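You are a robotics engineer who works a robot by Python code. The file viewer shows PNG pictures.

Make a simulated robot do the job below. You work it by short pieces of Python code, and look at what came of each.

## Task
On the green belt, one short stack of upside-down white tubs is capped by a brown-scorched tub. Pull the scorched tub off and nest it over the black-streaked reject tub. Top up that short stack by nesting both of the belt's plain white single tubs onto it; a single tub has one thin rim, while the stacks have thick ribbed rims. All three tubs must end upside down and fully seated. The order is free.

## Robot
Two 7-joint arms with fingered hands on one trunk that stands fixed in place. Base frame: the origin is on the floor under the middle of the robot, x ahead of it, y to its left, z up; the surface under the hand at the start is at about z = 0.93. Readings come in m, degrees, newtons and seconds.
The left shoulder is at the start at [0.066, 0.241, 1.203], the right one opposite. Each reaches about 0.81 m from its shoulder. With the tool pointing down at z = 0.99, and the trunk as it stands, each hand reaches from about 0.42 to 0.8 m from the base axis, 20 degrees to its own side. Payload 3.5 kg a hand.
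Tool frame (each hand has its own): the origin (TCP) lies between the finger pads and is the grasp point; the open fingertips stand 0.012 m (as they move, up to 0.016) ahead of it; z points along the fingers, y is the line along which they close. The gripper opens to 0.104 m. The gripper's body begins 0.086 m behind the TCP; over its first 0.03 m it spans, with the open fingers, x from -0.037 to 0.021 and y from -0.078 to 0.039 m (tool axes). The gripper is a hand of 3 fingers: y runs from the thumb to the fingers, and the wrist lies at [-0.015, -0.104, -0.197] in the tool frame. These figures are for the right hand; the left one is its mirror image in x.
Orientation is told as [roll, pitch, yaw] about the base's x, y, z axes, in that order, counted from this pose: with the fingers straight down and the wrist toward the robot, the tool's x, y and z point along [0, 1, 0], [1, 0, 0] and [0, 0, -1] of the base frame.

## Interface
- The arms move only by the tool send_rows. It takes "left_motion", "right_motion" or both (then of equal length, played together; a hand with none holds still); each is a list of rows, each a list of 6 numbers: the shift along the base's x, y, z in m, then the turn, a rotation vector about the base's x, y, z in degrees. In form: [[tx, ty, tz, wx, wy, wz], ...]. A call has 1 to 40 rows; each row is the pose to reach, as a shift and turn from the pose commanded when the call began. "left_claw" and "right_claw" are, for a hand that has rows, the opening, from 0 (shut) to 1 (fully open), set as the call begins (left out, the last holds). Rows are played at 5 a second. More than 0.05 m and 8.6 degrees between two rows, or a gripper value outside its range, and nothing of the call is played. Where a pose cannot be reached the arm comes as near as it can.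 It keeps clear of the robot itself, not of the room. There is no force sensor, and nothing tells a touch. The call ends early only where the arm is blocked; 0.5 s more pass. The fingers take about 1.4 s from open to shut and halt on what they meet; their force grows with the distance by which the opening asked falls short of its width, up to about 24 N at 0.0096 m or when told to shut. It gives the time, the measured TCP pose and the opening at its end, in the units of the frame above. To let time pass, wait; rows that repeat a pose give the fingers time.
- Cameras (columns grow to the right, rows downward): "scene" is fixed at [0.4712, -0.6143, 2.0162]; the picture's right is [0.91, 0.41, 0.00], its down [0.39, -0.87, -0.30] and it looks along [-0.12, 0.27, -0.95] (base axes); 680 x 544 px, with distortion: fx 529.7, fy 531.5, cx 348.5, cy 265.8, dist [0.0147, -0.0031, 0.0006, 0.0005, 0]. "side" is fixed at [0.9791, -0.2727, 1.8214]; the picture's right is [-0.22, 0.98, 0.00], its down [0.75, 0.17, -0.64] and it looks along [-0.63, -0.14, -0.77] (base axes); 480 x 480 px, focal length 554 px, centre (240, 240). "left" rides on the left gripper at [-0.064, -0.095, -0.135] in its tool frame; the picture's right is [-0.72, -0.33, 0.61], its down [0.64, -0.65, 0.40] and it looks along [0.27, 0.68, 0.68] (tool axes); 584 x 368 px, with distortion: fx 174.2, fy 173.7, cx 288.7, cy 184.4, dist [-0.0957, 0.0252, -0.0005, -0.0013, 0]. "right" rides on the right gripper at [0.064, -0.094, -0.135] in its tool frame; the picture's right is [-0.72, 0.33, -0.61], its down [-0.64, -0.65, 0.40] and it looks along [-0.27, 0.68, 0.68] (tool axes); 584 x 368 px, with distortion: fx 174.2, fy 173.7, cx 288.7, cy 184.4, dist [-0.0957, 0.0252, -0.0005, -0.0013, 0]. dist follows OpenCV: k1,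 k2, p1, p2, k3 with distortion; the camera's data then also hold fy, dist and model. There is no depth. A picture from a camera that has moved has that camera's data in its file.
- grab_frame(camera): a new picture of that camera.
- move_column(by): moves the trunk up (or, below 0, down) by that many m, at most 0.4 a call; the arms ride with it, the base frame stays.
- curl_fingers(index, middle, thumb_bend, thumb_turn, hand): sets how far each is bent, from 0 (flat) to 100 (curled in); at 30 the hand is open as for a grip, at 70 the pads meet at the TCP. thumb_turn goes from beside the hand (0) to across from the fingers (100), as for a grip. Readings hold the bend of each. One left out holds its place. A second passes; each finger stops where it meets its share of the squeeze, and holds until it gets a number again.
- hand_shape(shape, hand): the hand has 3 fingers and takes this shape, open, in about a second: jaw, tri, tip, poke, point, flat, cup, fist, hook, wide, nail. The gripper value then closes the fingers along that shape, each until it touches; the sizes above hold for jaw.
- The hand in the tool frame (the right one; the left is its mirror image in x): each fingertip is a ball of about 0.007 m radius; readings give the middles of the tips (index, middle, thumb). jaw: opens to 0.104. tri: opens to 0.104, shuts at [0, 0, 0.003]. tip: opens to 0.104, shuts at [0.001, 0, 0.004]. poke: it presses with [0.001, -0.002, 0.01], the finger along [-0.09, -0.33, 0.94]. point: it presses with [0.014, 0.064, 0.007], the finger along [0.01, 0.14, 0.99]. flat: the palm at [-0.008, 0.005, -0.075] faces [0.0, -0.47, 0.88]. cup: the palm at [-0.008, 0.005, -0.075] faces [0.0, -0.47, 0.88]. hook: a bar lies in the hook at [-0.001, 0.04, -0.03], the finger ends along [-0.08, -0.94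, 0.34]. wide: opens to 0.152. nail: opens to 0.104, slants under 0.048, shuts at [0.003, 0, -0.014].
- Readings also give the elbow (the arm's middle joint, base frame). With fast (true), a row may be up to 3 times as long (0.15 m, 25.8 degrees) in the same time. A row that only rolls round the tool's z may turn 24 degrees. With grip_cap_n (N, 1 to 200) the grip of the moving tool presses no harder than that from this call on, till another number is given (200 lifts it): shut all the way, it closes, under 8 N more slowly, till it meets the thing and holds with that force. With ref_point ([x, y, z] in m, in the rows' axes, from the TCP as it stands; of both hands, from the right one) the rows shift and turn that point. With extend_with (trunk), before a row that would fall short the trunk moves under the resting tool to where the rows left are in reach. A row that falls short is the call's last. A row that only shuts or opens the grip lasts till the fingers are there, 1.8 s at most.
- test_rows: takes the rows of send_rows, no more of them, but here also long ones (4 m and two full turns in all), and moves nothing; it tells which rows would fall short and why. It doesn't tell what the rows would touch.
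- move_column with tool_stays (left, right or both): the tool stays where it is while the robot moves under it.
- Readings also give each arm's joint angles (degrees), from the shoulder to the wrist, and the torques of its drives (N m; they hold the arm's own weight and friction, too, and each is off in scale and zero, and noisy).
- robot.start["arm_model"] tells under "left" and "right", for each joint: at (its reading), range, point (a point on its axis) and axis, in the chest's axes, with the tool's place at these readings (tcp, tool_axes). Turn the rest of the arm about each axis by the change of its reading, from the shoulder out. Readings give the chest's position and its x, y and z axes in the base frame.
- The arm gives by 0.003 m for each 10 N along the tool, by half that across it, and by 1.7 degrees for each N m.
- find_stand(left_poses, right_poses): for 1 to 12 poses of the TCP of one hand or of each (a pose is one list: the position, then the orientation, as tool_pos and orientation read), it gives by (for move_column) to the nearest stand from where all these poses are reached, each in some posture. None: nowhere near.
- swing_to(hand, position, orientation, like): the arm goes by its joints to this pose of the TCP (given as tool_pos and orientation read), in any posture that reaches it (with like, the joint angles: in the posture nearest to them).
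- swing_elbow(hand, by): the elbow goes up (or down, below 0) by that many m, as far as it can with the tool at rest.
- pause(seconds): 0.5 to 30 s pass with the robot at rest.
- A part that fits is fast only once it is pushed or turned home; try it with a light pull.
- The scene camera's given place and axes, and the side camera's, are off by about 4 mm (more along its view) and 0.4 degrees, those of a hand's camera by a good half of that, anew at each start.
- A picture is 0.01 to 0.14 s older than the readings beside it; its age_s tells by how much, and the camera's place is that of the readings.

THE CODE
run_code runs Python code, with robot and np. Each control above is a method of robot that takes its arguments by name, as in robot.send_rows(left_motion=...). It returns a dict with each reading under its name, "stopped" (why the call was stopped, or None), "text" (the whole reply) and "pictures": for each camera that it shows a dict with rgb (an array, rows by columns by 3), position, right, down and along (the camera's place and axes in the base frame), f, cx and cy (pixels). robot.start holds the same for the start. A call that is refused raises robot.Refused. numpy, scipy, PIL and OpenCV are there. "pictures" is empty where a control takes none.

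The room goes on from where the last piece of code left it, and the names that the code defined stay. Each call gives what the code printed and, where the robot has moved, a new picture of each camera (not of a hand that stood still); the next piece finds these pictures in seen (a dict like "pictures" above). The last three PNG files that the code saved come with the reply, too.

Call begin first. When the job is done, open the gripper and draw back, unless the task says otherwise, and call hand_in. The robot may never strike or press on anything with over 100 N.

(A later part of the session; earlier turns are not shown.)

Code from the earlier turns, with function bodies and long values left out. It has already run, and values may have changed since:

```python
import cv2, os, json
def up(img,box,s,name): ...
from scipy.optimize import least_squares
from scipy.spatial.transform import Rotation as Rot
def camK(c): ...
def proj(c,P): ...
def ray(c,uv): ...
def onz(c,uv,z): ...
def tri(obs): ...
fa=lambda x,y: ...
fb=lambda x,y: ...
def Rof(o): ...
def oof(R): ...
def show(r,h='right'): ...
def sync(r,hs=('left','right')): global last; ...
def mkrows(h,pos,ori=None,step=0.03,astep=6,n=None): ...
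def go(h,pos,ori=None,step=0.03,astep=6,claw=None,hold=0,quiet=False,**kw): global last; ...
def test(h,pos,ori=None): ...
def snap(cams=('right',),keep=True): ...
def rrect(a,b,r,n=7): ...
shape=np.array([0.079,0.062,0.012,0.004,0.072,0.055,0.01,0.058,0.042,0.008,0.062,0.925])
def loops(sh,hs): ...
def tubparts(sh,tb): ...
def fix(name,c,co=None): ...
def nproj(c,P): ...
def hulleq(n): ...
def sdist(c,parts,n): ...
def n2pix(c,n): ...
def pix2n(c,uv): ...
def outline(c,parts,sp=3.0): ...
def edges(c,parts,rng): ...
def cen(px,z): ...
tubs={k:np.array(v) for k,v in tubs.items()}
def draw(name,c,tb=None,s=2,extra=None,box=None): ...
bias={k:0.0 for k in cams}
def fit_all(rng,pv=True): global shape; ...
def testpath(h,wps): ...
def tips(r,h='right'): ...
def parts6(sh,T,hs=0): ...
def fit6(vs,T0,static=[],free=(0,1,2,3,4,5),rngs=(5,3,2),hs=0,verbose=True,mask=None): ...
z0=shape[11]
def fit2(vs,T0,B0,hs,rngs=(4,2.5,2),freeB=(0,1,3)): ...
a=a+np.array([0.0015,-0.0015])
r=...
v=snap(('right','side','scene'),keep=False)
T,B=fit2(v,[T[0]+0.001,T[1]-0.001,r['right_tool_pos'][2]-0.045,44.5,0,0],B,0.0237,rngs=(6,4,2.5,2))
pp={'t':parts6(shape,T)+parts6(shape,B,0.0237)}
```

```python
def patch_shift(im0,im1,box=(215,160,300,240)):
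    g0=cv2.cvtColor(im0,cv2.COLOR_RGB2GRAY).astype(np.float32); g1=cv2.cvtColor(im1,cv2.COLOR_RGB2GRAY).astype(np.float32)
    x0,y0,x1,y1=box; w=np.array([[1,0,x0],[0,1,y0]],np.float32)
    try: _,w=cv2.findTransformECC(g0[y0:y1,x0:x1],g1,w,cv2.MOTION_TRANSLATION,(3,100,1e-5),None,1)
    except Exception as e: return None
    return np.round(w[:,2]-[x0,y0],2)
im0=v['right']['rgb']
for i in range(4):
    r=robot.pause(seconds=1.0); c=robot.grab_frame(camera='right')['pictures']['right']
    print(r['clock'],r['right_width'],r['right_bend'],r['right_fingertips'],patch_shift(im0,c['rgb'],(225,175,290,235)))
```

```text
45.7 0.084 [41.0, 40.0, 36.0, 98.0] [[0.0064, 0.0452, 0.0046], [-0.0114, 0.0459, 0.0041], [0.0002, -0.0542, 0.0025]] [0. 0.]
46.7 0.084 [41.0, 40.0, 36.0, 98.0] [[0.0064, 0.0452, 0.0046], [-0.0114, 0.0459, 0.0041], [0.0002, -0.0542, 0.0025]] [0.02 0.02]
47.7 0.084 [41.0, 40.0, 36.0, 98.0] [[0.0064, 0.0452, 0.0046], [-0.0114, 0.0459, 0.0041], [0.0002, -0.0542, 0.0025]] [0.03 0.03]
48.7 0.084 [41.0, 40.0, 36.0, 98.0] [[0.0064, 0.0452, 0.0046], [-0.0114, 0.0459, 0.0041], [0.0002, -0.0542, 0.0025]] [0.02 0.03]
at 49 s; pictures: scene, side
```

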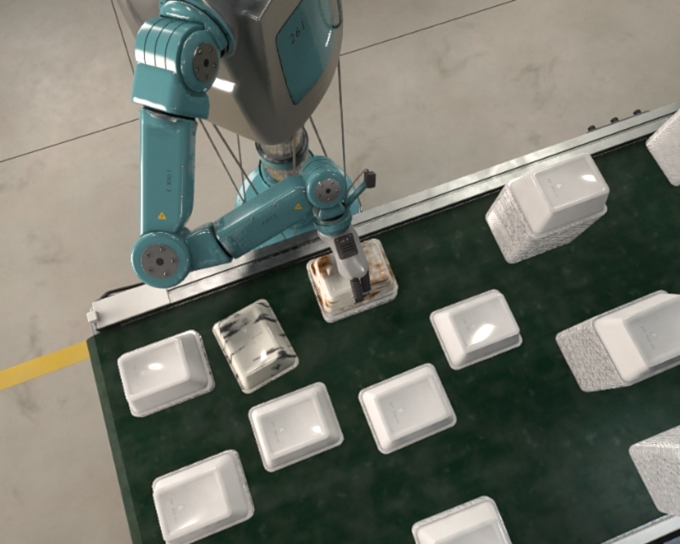

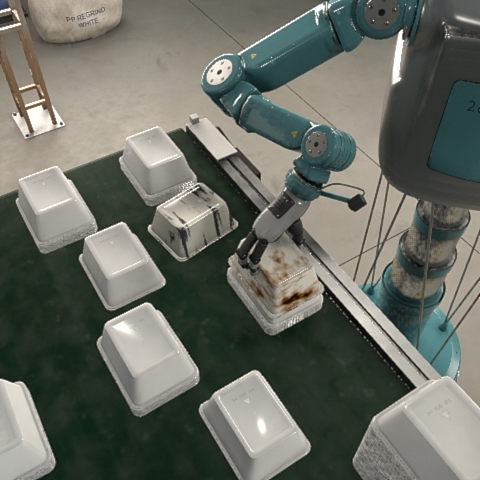

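```python
def chk(r):
    c=robot.grab_frame(camera='right')['pictures']['right']
    print(r['clock'],r['right_tool_pos'],r['right_width'],r['right_bend'],r['right_fingertips'],patch_shift(im0,c['rgb'],(225,175,290,235)))
    return c
r=robot.send_rows(right_motion=[[0]*6]*3); chk(r)
r=go('right',[*a,1.048],step=0.003,hold=1,quiet=True); chk(r)
r=go('right',[*a,1.040],step=0.003,hold=1,quiet=True); chk(r)
r=go('right',[*a,1.048],step=0.003,hold=1,quiet=True); chk(r)
```

```text
49.4 [0.3677, -0.3495, 1.0411] 0.084 [41.0, 40.0, 36.0, 98.0] [[0.0064, 0.0452, 0.0046], [-0.0114, 0.0459, 0.0041], [0.0002, -0.0542, 0.0025]] [0.01 0.01]
50.5 [0.367, -0.349, 1.0484] 0.084 [41.0, 40.0, 36.0, 98.0] [[0.0064, 0.0452, 0.0046], [-0.0114, 0.0459, 0.0041], [0.0002, -0.0542, 0.0025]] [0.01 0.02]
51.7 [0.3689, -0.3477, 1.0415] 0.084 [41.0, 40.0, 36.0, 98.0] [[0.0064, 0.0452, 0.0046], [-0.0114, 0.0459, 0.0041], [0.0002, -0.0542, 0.0025]] [0.02 0.01]
52.6 [0.3665, -0.3496, 1.049] 0.084 [41.0, 40.0, 36.0, 98.0] [[0.0064, 0.0452, 0.0046], [-0.0114, 0.0459, 0.0041], [0.0002, -0.0542, 0.0025]] [0.03 0.02]
at 53 s; pictures: scene, right, side
```

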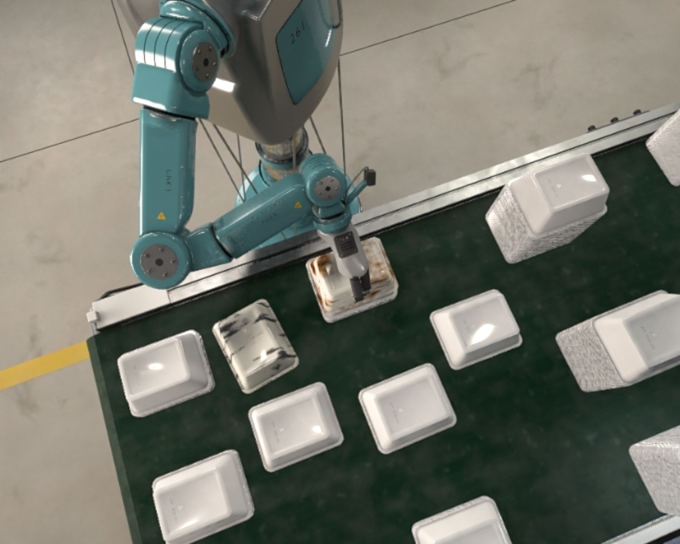

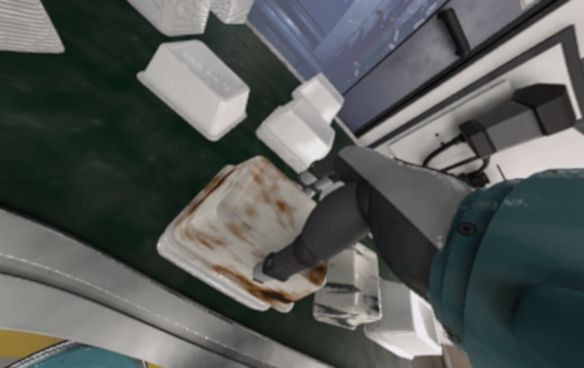

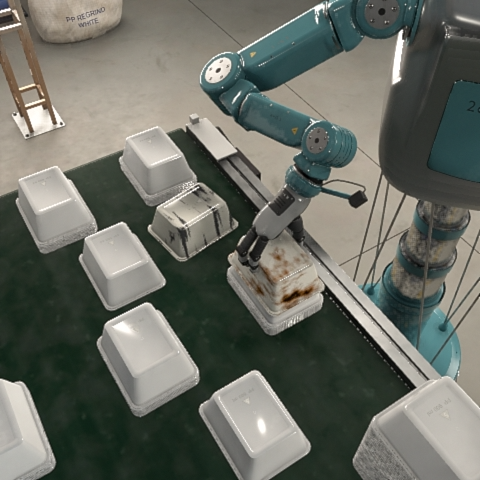

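```python
r=go('right',[*a,1.075],step=0.005,hold=1,quiet=True); chk(r)
r=go('right',[*a,1.11],step=0.008,hold=1); chk(r)
b=tubs['rej'][:2]
for y in (54.2,-125.8):
    print(y,testpath('right',[([*b,1.10],[0,0,y]),([*b,0.985],[0,0,y]),([*b,1.1],[0,0,y])]))
v=snap(('right','side','scene'),keep=False)
T,B=fit2(v,[T[0],T[1],r['right_tool_pos'][2]-0.0573,*T[3:]],B,0.0237,rngs=(4,2.5,2))
pp={'t':parts6(shape,T)+parts6(shape,B,0.0237)}
draw('right',v['right'],pp,extra=tips(r),s=4,box=(130,130,380,330)).save('b.png'); draw('side',v['side'],pp,extra=tips(r),s=4,box=(180,160,380,360)).save('c.png')
```

```text
54.1 [0.3659, -0.3483, 1.0753] 0.084 [41.0, 40.0, 36.0, 98.0] [[0.0064, 0.0452, 0.0046], [-0.0114, 0.0459, 0.0041], [0.0002, -0.0542, 0.0025]] [-0.15  0.16]
t 55.6 stop None right [0.3654, -0.3497, 1.1107] [-0.1, 0.2, -45.4] w 0.084 bend [41.0, 40.0, 36.0, 98.0] 
  q [26.6, 61.1, -27.4, 139.0, 32.7, -114.0, 89.1] tau [10.1, 6.9, 6.18, 1.7, -0.76, 0.09, 0.02] elb [0.1191, -0.5006, 1.2233]
55.6 [0.3654, -0.3497, 1.1107] 0.084 [41.0, 40.0, 36.0, 98.0] [[0.0064, 0.0452, 0.0046], [-0.0114, 0.0459, 0.0041], [0.0002, -0.0542, 0.0025]] [-0.43  0.48]
54.2 every row is in reach
right fingertips at the last pose, as now bent (base frame): [[0.257, -0.504, 1.097], [0.271, -0.514, 1.097], [0.204, -0.588, 1.098]]
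-125.8 every row is in reach
right fingertips at the last pose, as now bent (base frame): [[0.214, -0.584, 1.097], [0.2, -0.575, 1.097], [0.267, -0.501, 1.098]]
fit [ 0.3639 -0.3452  1.0535 45.0601  5.9883 -1.0866] [ 0.3634 -0.3436  0.9303 44.4437  0.      0.    ] n [('right', 91), ('side', 59), ('scene', 65)] med 0.13
at 56 s; pictures: scene, right, side, b.png, c.png
```

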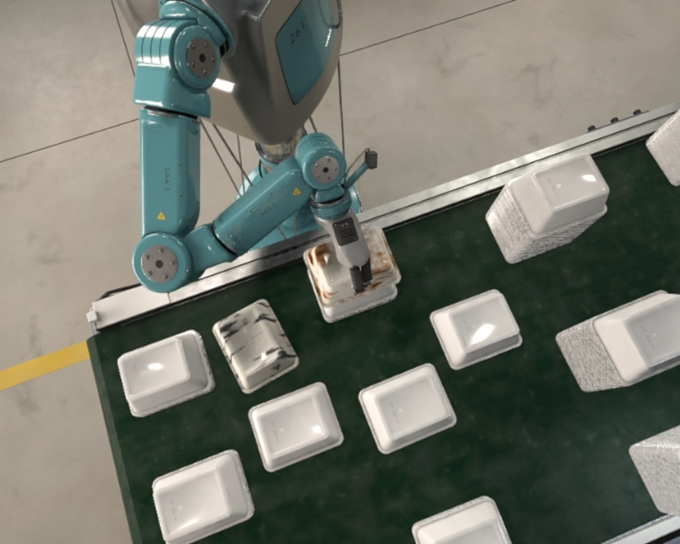

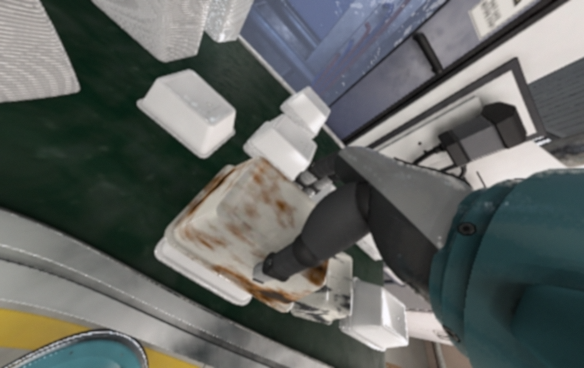

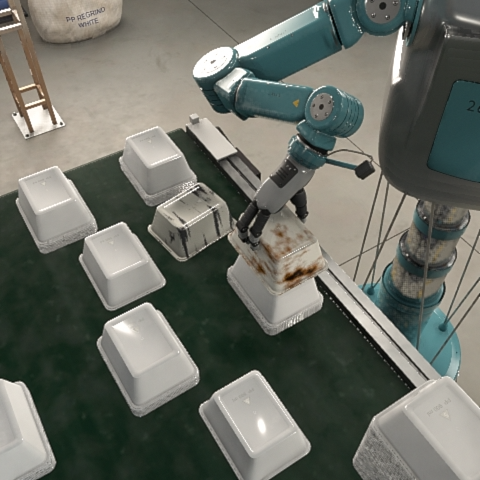

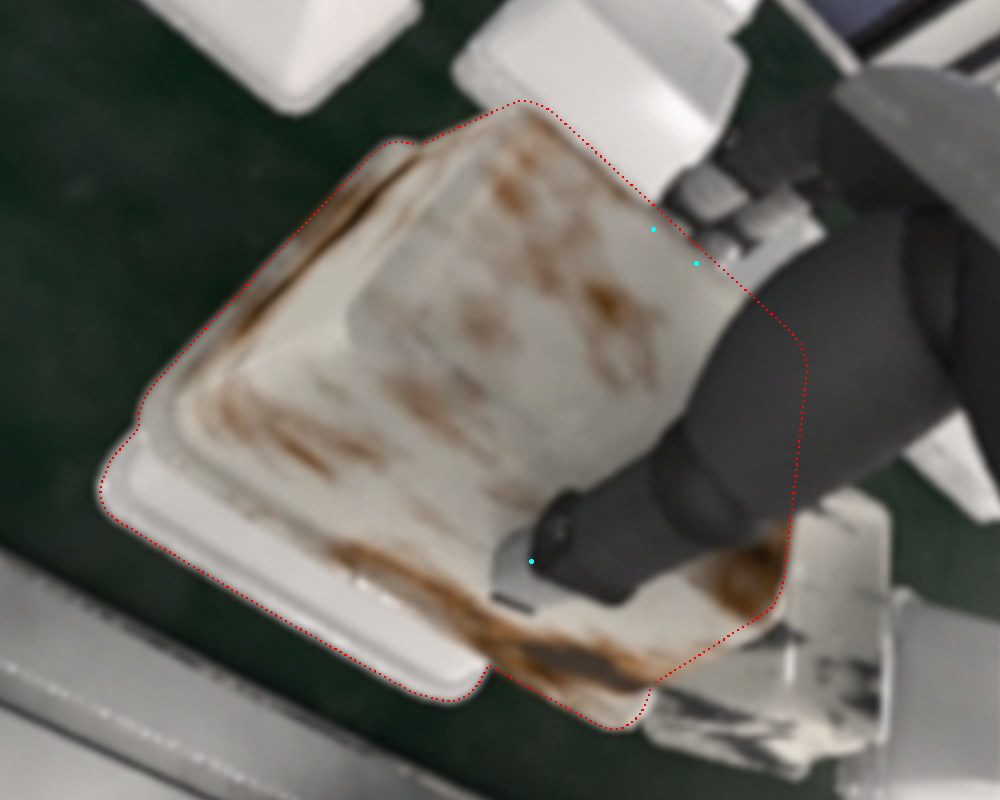

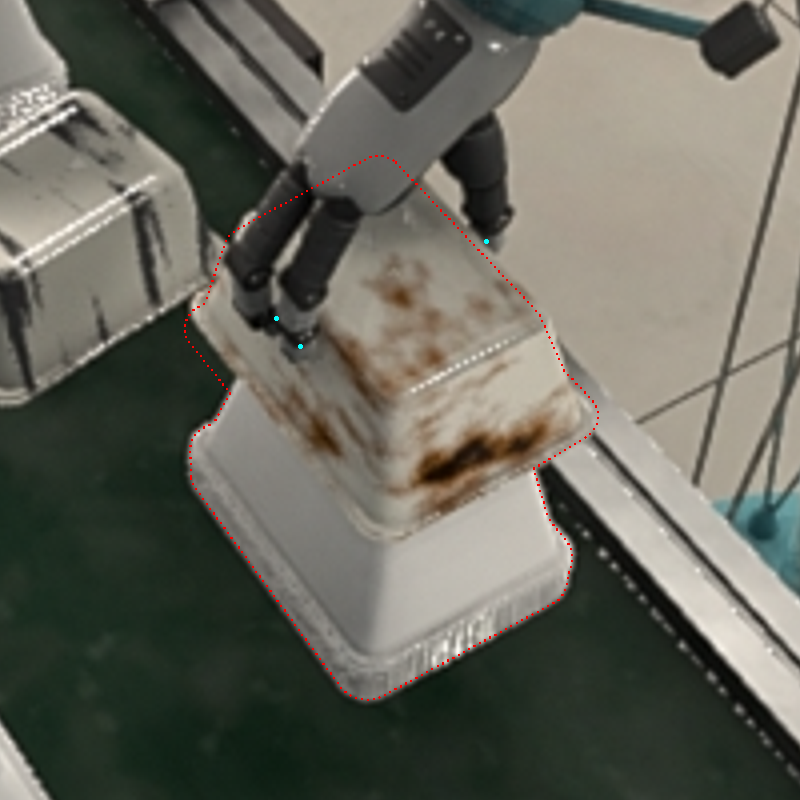

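```python
tubs['sc']=np.array([B[0],B[1],B[3],0.0237])
def rel(r,T,h='right'):
    R=Rof(r[h+'_orientation']); p=np.array(r[h+'_tool_pos'])
    Rt=Rot.from_euler('xyz',[T[4],T[5],T[3]],degrees=True).as_matrix()
    return R.T@(T[:3]-p),R.T@Rt
def absT(r,G,h='right'):
    R=Rof(r[h+'_orientation']); p=np.array(r[h+'_tool_pos'])
    e=Rot.from_matrix(R@G[1]).as_euler('xyz',degrees=True)
    return np.r_[p+R@G[0],e[2],e[0],e[1]]
G=rel(r,np.array([0.3639,-0.3452,1.0535,45,3,-1]))
r=go('right',[*b,1.11],[0,0,54.2],step=0.01,astep=3.5,hold=2); chk(r)
v=snap(('right','side','scene'),keep=False)
T=absT(r,G); print(T)
rej=tubparts(shape,tubs['rej'])
T=fit6(v,T,static=rej,rngs=(6,4,2.5,2))
pp={'t':parts6(shape,T)+rej}
draw('right',v['right'],pp,extra=tips(r),s=4,box=(130,130,380,330)).save('a.png'); draw('side',v['side'],pp,extra=tips(r),s=5,box=(110,110,280,280)).save('b.png'); draw('scene',v['scene'],pp,extra=tips(r),s=5,box=(160,250,330,420)).save('c.png')
```

```text
t 61.9 stop None right [0.2356, -0.5443, 1.1111] [0.0, 0.0, 54.1] w 0.0839 bend [41.0, 40.0, 36.0, 98.0] 
  q [6.9, 123.7, -61.4, 96.8, 3.7, 53.0, 55.8] tau [4.93, 13.12, 4.1, -2.39, 0.5, 0.34, 0.01] elb [0.035, -0.5041, 1.5021]
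61.9 [0.2356, -0.5443, 1.1111] 0.0839 [41.0, 40.0, 36.0, 98.0] [[0.0064, 0.0452, 0.0046], [-0.0114, 0.0459, 0.0041], [0.0002, -0.0542, 0.0025]] None
[  0.2314  -0.5463   1.0539 144.5035   2.7993  -1.0986]
fit [  0.2292  -0.5525   1.0594 144.0271  11.031   -6.4698] n [('right', 74), ('side', 61), ('scene', 69)] med 0.15
at 62 s; pictures: scene, right, side, a.png, b.png, c.png
```

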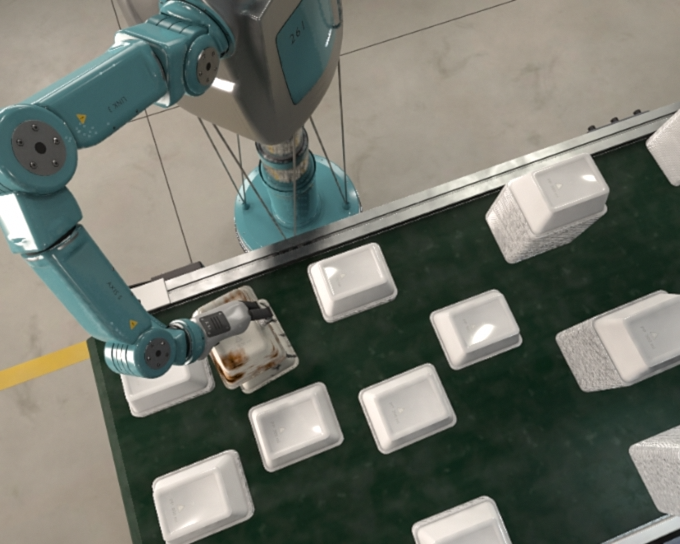

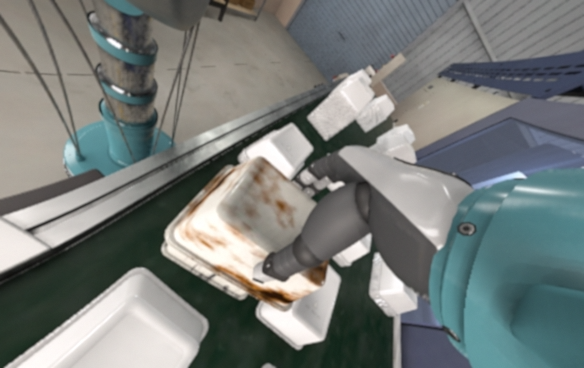

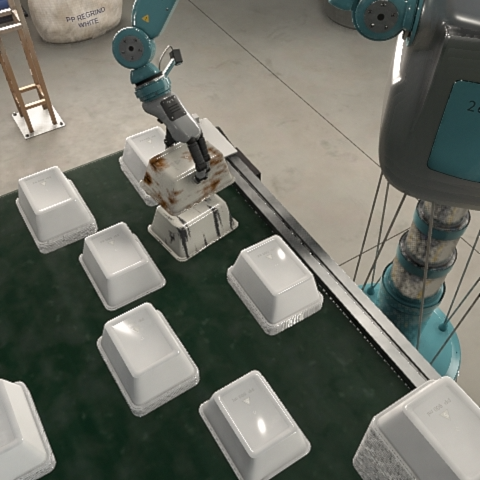

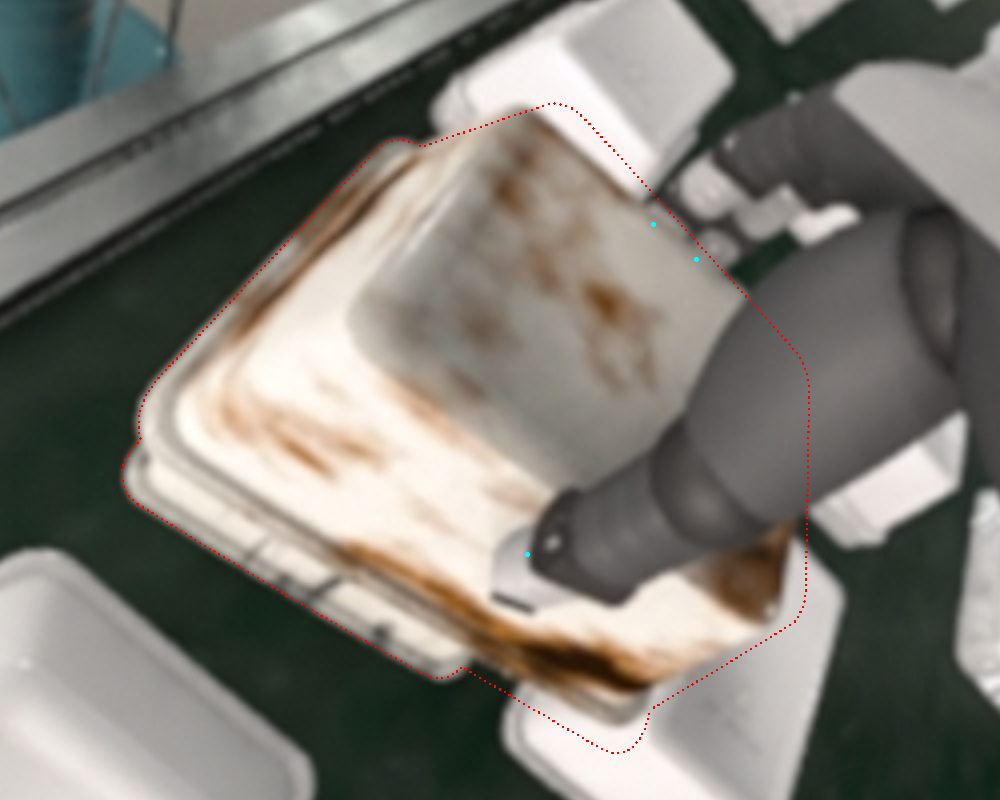

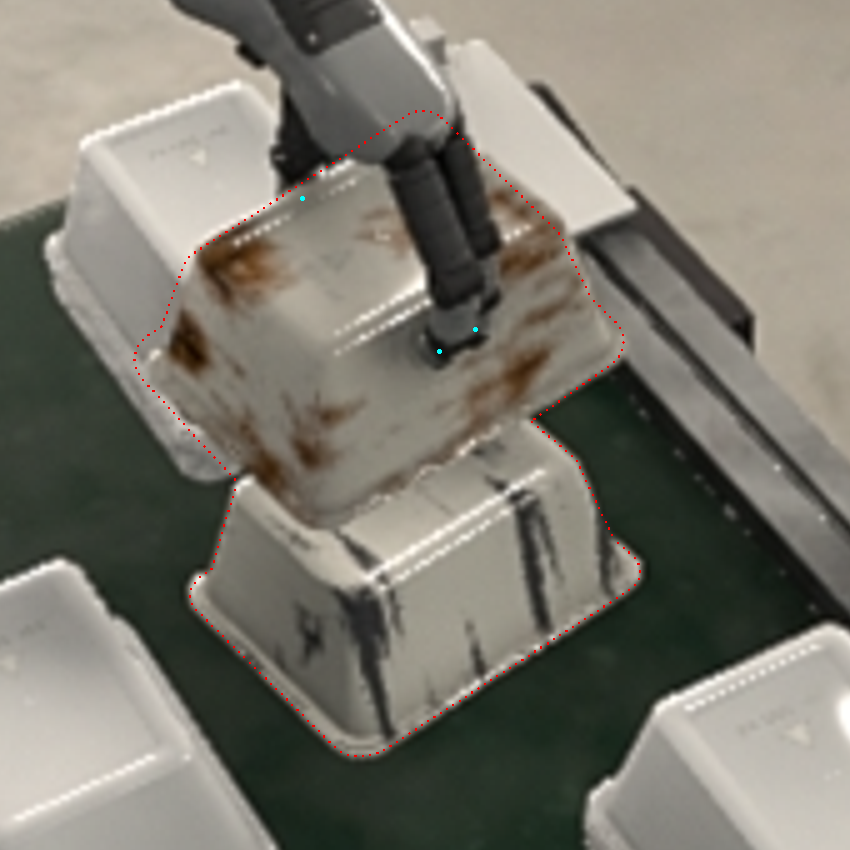

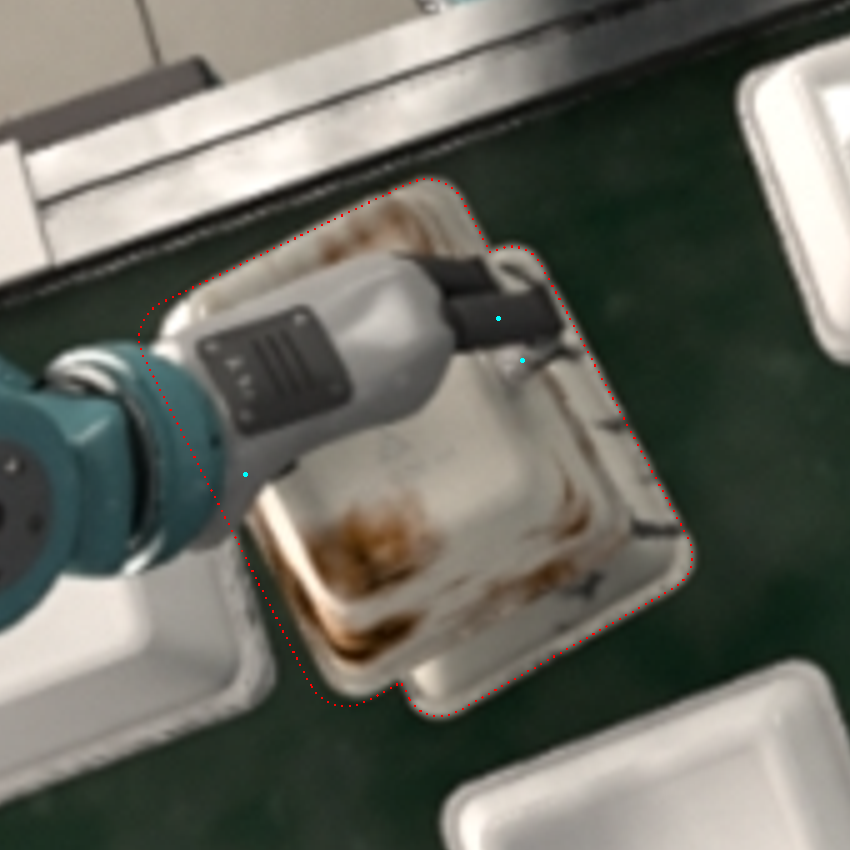

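```python
r_h=r; v_h=v
G=rel({'right_orientation':[-0.1,0.1,-45.4],'right_tool_pos':[0.3677,-0.3494,1.0411]},np.array([0.3638,-0.3438,0.9838,44.88,1.98,0.67]))
T=absT(r,G); print(T)
# manual silhouette points of the held tub
man={'right':[(130+x/4-0.5,130+y/4-0.5) for x,y in [(400,143),(300,235),(200,345),(143,420),(470,122),(525,105),(580,147),(630,190),(520,678),(600,718),(632,721),(700,665),(760,630),(782,590),(230,500),(330,562)]],
 'side':[(110+x/5-0.5,110+y/5-0.5) for x,y in [(622,345),(570,392),(450,462),(325,527),(260,492),(200,432),(146,370),(183,290),(205,245),(260,210),(560,222),(590,285)]],
 'scene':[(160+x/5-0.5,250+y/5-0.5) for x,y in [(430,179),(468,210),(330,215),(220,270),(160,325),(255,545),(300,635),(355,696),(385,690)]]}
def resm(x):
    TT=x*np.array([1e-3]*3+[1]*3); P=parts6(shape,TT); o=[]
    for n,pts in man.items():
        cf=fix(n,v[n]); o.append(sdist(cf,P,pix2n(cf,pts))*cf['f']-bias[n])
    return np.concatenate(o)
s=least_squares(resm,T/np.array([1e-3]*3+[1]*3),loss='soft_l1',f_scale=0.5); T=s.x*np.array([1e-3]*3+[1]*3); print(T,np.round(s.fun,1))
pp={'t':parts6(shape,T)}
draw('right',v['right'],pp,extra=tips(r),s=4,box=(130,130,380,330)).save('a.png'); draw('side',v['side'],pp,extra=tips(r),s=5,box=(110,110,280,280)).save('b.png'); draw('scene',v['scene'],pp,extra=tips(r),s=5,box=(160,250,330,420)).save('c.png')
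```

```text
[  0.2307  -0.5489   1.0538 144.3788   1.8795   0.5705]
[  0.2338  -0.5473   1.0553 144.9662  -2.0098   4.2232] [-1.4  0.3  0.2  0.2 -2.  -0.4 -0.5 -1.1 -0.4 -0.8 -0.5  0.5  0.1  1.4 -3.9 -3.1 -0.6 -2.9 -2.3 -1.   0.8 -0.4 -0.5 -0.2 -1.5 -0.4 -1.4 -0.8  0.2
 -4.1  0.3  1.7  3.9  1.9  1.8 -0.5 -0.9]
at 62 s; pictures: a.png, b.png, c.png
```

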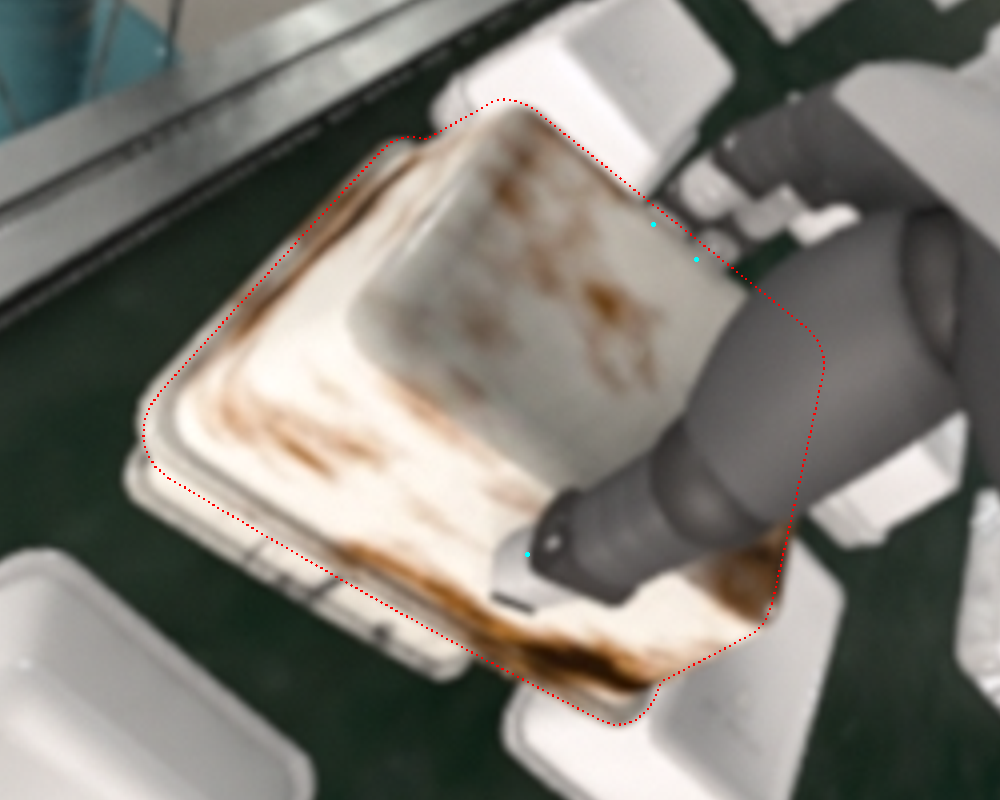

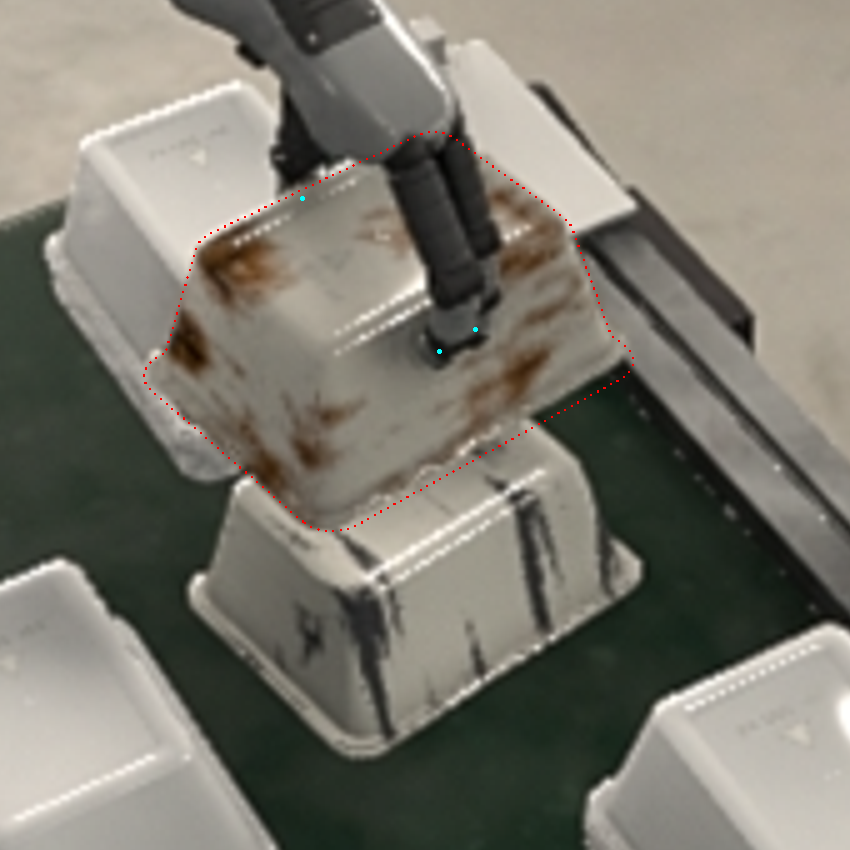

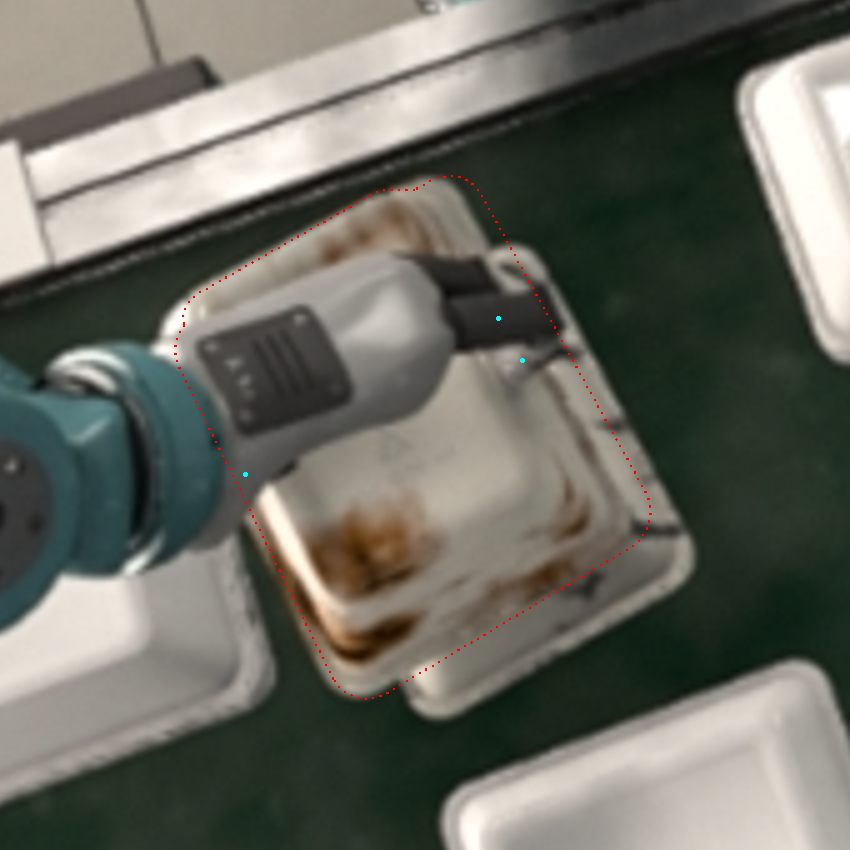

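```python
scl=np.array([1e-3]*3+[1]*3)
def gn(f,x,it=25,h=0.2,c=1.0):
    x=np.array(x,float); lam=1e-3
    cost=lambda r:np.sum(np.log1p((r/c)**2))
    r=f(x)
    for i in range(it):
        J=np.array([(f(x+h*e)-f(x-h*e))/(2*h) for e in np.eye(len(x))]).T
        w=1/(1+(r/c)**2); Hh=J.T@(J*w[:,None]); g=J.T@(w*r)
        for k in range(8):
            d=-np.linalg.solve(Hh+lam*np.eye(len(x)),g); r2=f(x+d)
            if cost(r2)<cost(r): x=x+d; r=r2; lam/=3; break
            lam*=6
        else: break
        if np.abs(d).max()<1e-2: break
    return x,r,cost(r)
man_all=dict(man)
for sel in (['right','side','scene'],['side','scene'],['right']):
    man={k:man_all[k] for k in sel}; best=[]
    for k in range(8):
        x0=absT(r_h,G)/scl+np.random.randn(6)*[3,3,3,1,3,3]
        best.append(gn(resm,x0))
    best.sort(key=lambda t:t[2]); print(sel,best[0][0],np.round(best[0][1],1),best[0][2])
```

```text
['right', 'side', 'scene'] [ 233.2039 -548.0487 1055.1753  146.0546   -0.1324    3.7141] [-0.7 -0.   0.5 -0.1 -2.   0.1 -0.  -0.8 -0.5 -0.4 -1.1  0.5  0.4  0.2 -6.1 -4.6 -0.6 -2.8 -2.8 -1.8  0.6 -0.6 -0.8 -0.1 -1.1 -0.2 -1.3 -0.7 -0.
 -2.9  0.4  1.9  3.1  1.2  1.6 -0.6 -1.3] 30.425326007588605
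['side', 'scene'] [ 227.1016 -550.3432 1046.9704  145.3016   -4.4403    4.8767] [-0.2 -2.1 -1.4  0.1  1.2 -0.6  0.5 -0.1 -1.3  0.1 -0.9 -0.   0.  -0.4 -0.8  1.1  0.3 -0.7 -0.7 -1.2  0.1] 9.121386352043451
['right'] [ 233.7426 -548.0988 1053.9185  146.0759    0.5513    1.7338] [-0.9  0.2  0.8  0.5 -0.5  0.1 -0.4 -0.6 -0.5 -0.5 -0.2  0.9  0.3  0.3 -5.6 -4.2] 9.72750033561254
at 62 s; pictures: none, as the robot has not moved
```

```python
b2=b+np.array([0.0045,0.0045])
r=go('right',[*b2,1.06],[0,0,53.4],step=0.006,hold=2)
v=snap(('right','side','scene'),keep=False)
T=absT(r,G); print(T)
pp={'t':parts6(shape,T)+rej}; pp.update({k:tubs[k] for k in tubs if k!='rej'})
draw('right',v['right'],pp,extra=tips(r),s=4,box=(130,110,380,350)).save('a.png'); draw('side',v['side'],pp,extra=tips(r),s=5,box=(110,110,280,280)).save('b.png'); draw('scene',v['scene'],pp,extra=tips(r),s=5,box=(160,250,330,420)).save('c.png')
```

```text
t 64.1 stop None right [0.2399, -0.5399, 1.0598] [-0.1, 0.1, 53.6] w 0.0839 bend [41.0, 40.0, 36.0, 98.0] 
  q [4.5, 116.4, -60.4, 95.4, 2.3, 47.2, 54.6] tau [4.54, 13.72, 4.47, -1.93, 0.47, 0.2, 0.11] elb [0.0417, -0.5238, 1.4668]
[  0.235   -0.5446   1.0025 143.88     1.98     0.67  ]
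at 64 s; pictures: scene, right, side, a.png, b.png, c.png
```

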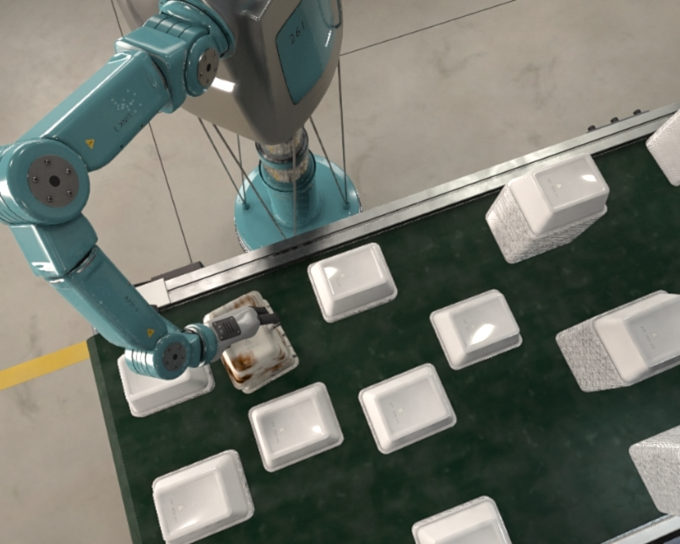

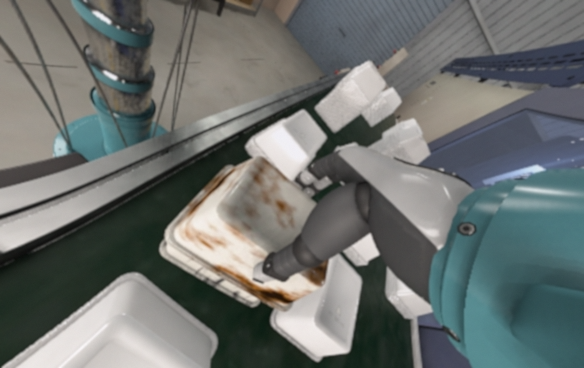

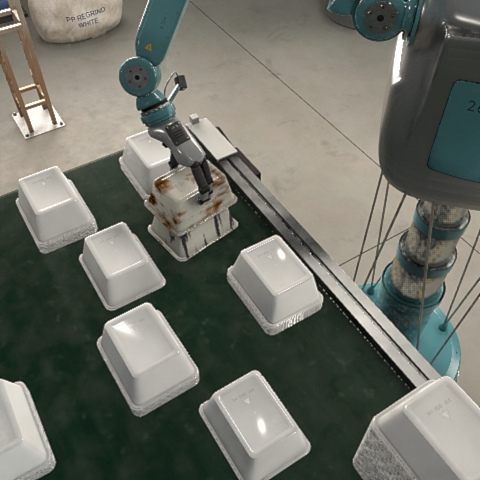

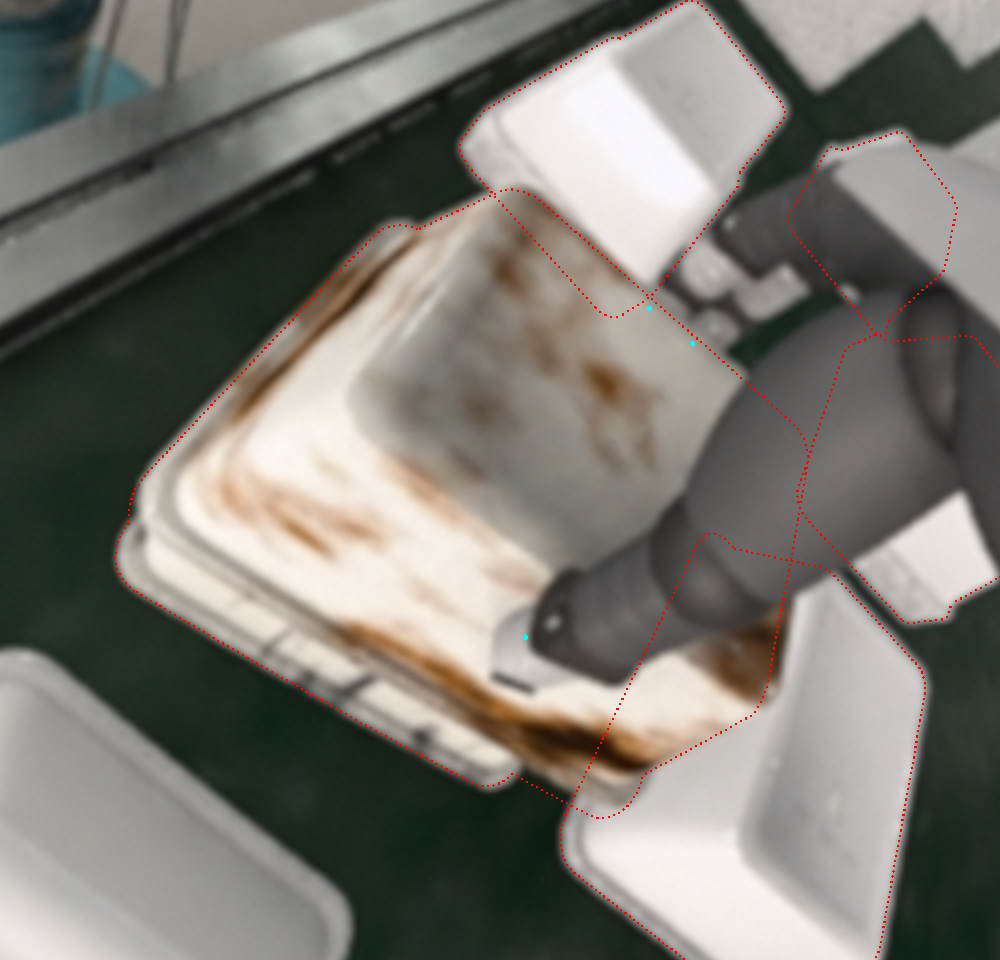

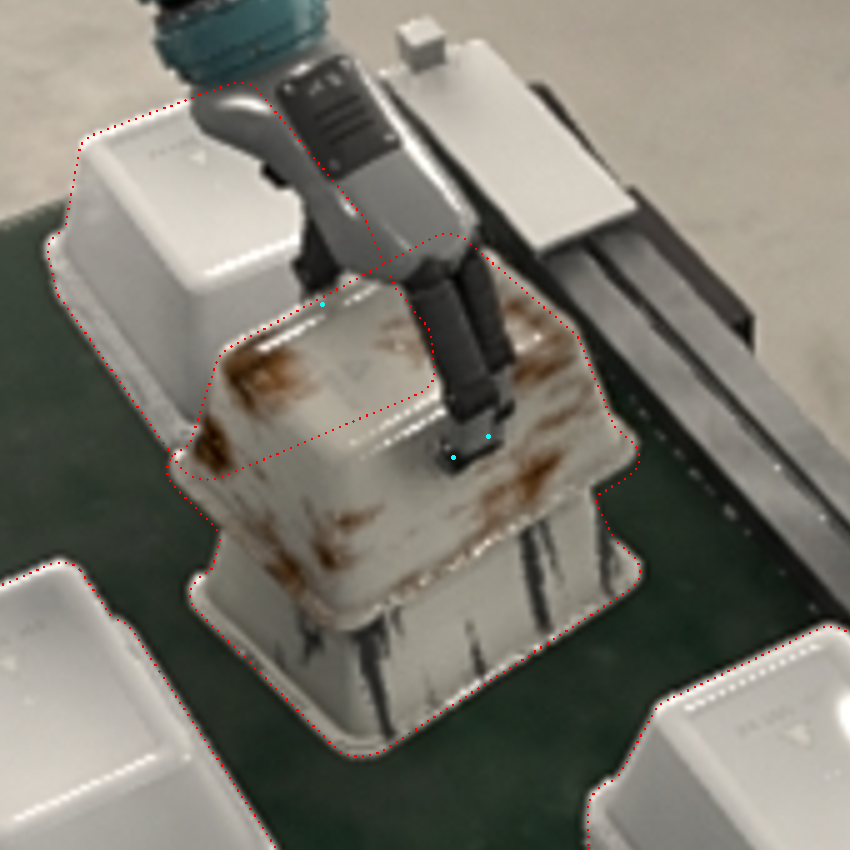

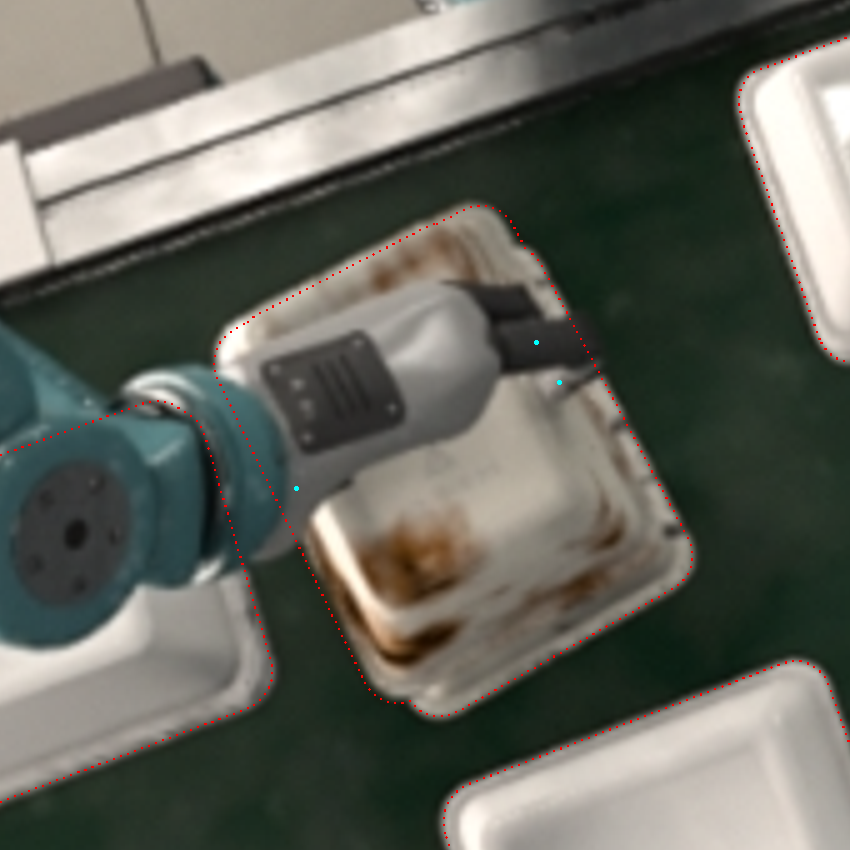

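```python
b2=b+np.array([0.0052,0.0048])
for z,st in ((1.02,0.005),(1.005,0.003),(0.997,0.002),(0.991,0.002)):
    r=go('right',[*b2,z],[0,0,53.7],step=st,hold=1,quiet=True); print(r['right_tool_pos'],r['right_width'],r['right_bend'],r['right_joint torques'],patch_shift(v['right']['rgb'],robot.grab_frame(camera='right')['pictures']['right']['rgb'],(245,175,295,230)))
v=snap(('right','side','scene'),keep=False)
T=absT(r,G); print(T)
pp={k:tubs[k] for k in tubs if k!='rej'}; pp['t']=np.array([*tubs['rej'][:3],0.004])
draw('right',v['right'],pp,extra=tips(r),s=4,box=(130,110,380,350)).save('a.png'); draw('side',v['side'],pp,extra=tips(r),s=5,box=(110,110,280,280)).save('b.png'); draw('scene',v['scene'],pp,extra=tips(r),s=5,box=(160,250,330,420)).save('c.png')
```

```text
[0.2426, -0.5419, 1.0204] 0.0839 [41.0, 40.0, 36.0, 98.0] [4.72, 14.29, 4.19, -1.54, 0.47, 0.23, 0.04] [ 0.4  -0.53]
[0.2418, -0.5391, 1.0068] 0.0839 [41.0, 40.0, 36.0, 98.0] [5.12, 13.91, 4.26, -1.43, 0.47, 0.26, 0.02] [0.17 2.49]
[0.2406, -0.5397, 0.996] 0.0837 [41.0, 40.0, 36.0, 98.0] [4.58, 13.58, 4.32, -1.42, 0.36, 0.16, 0.02] [-0.23  3.39]
[0.2409, -0.539, 0.992] 0.0837 [41.0, 40.0, 36.0, 98.0] [4.13, 13.42, 4.06, -1.35, 0.26, 0.21, 0.06] [-0.56  3.85]
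[  0.236   -0.5436   0.9347 143.8788   1.88     0.6705]
at 70 s; pictures: scene, right, side, a.png, b.png, c.png
```

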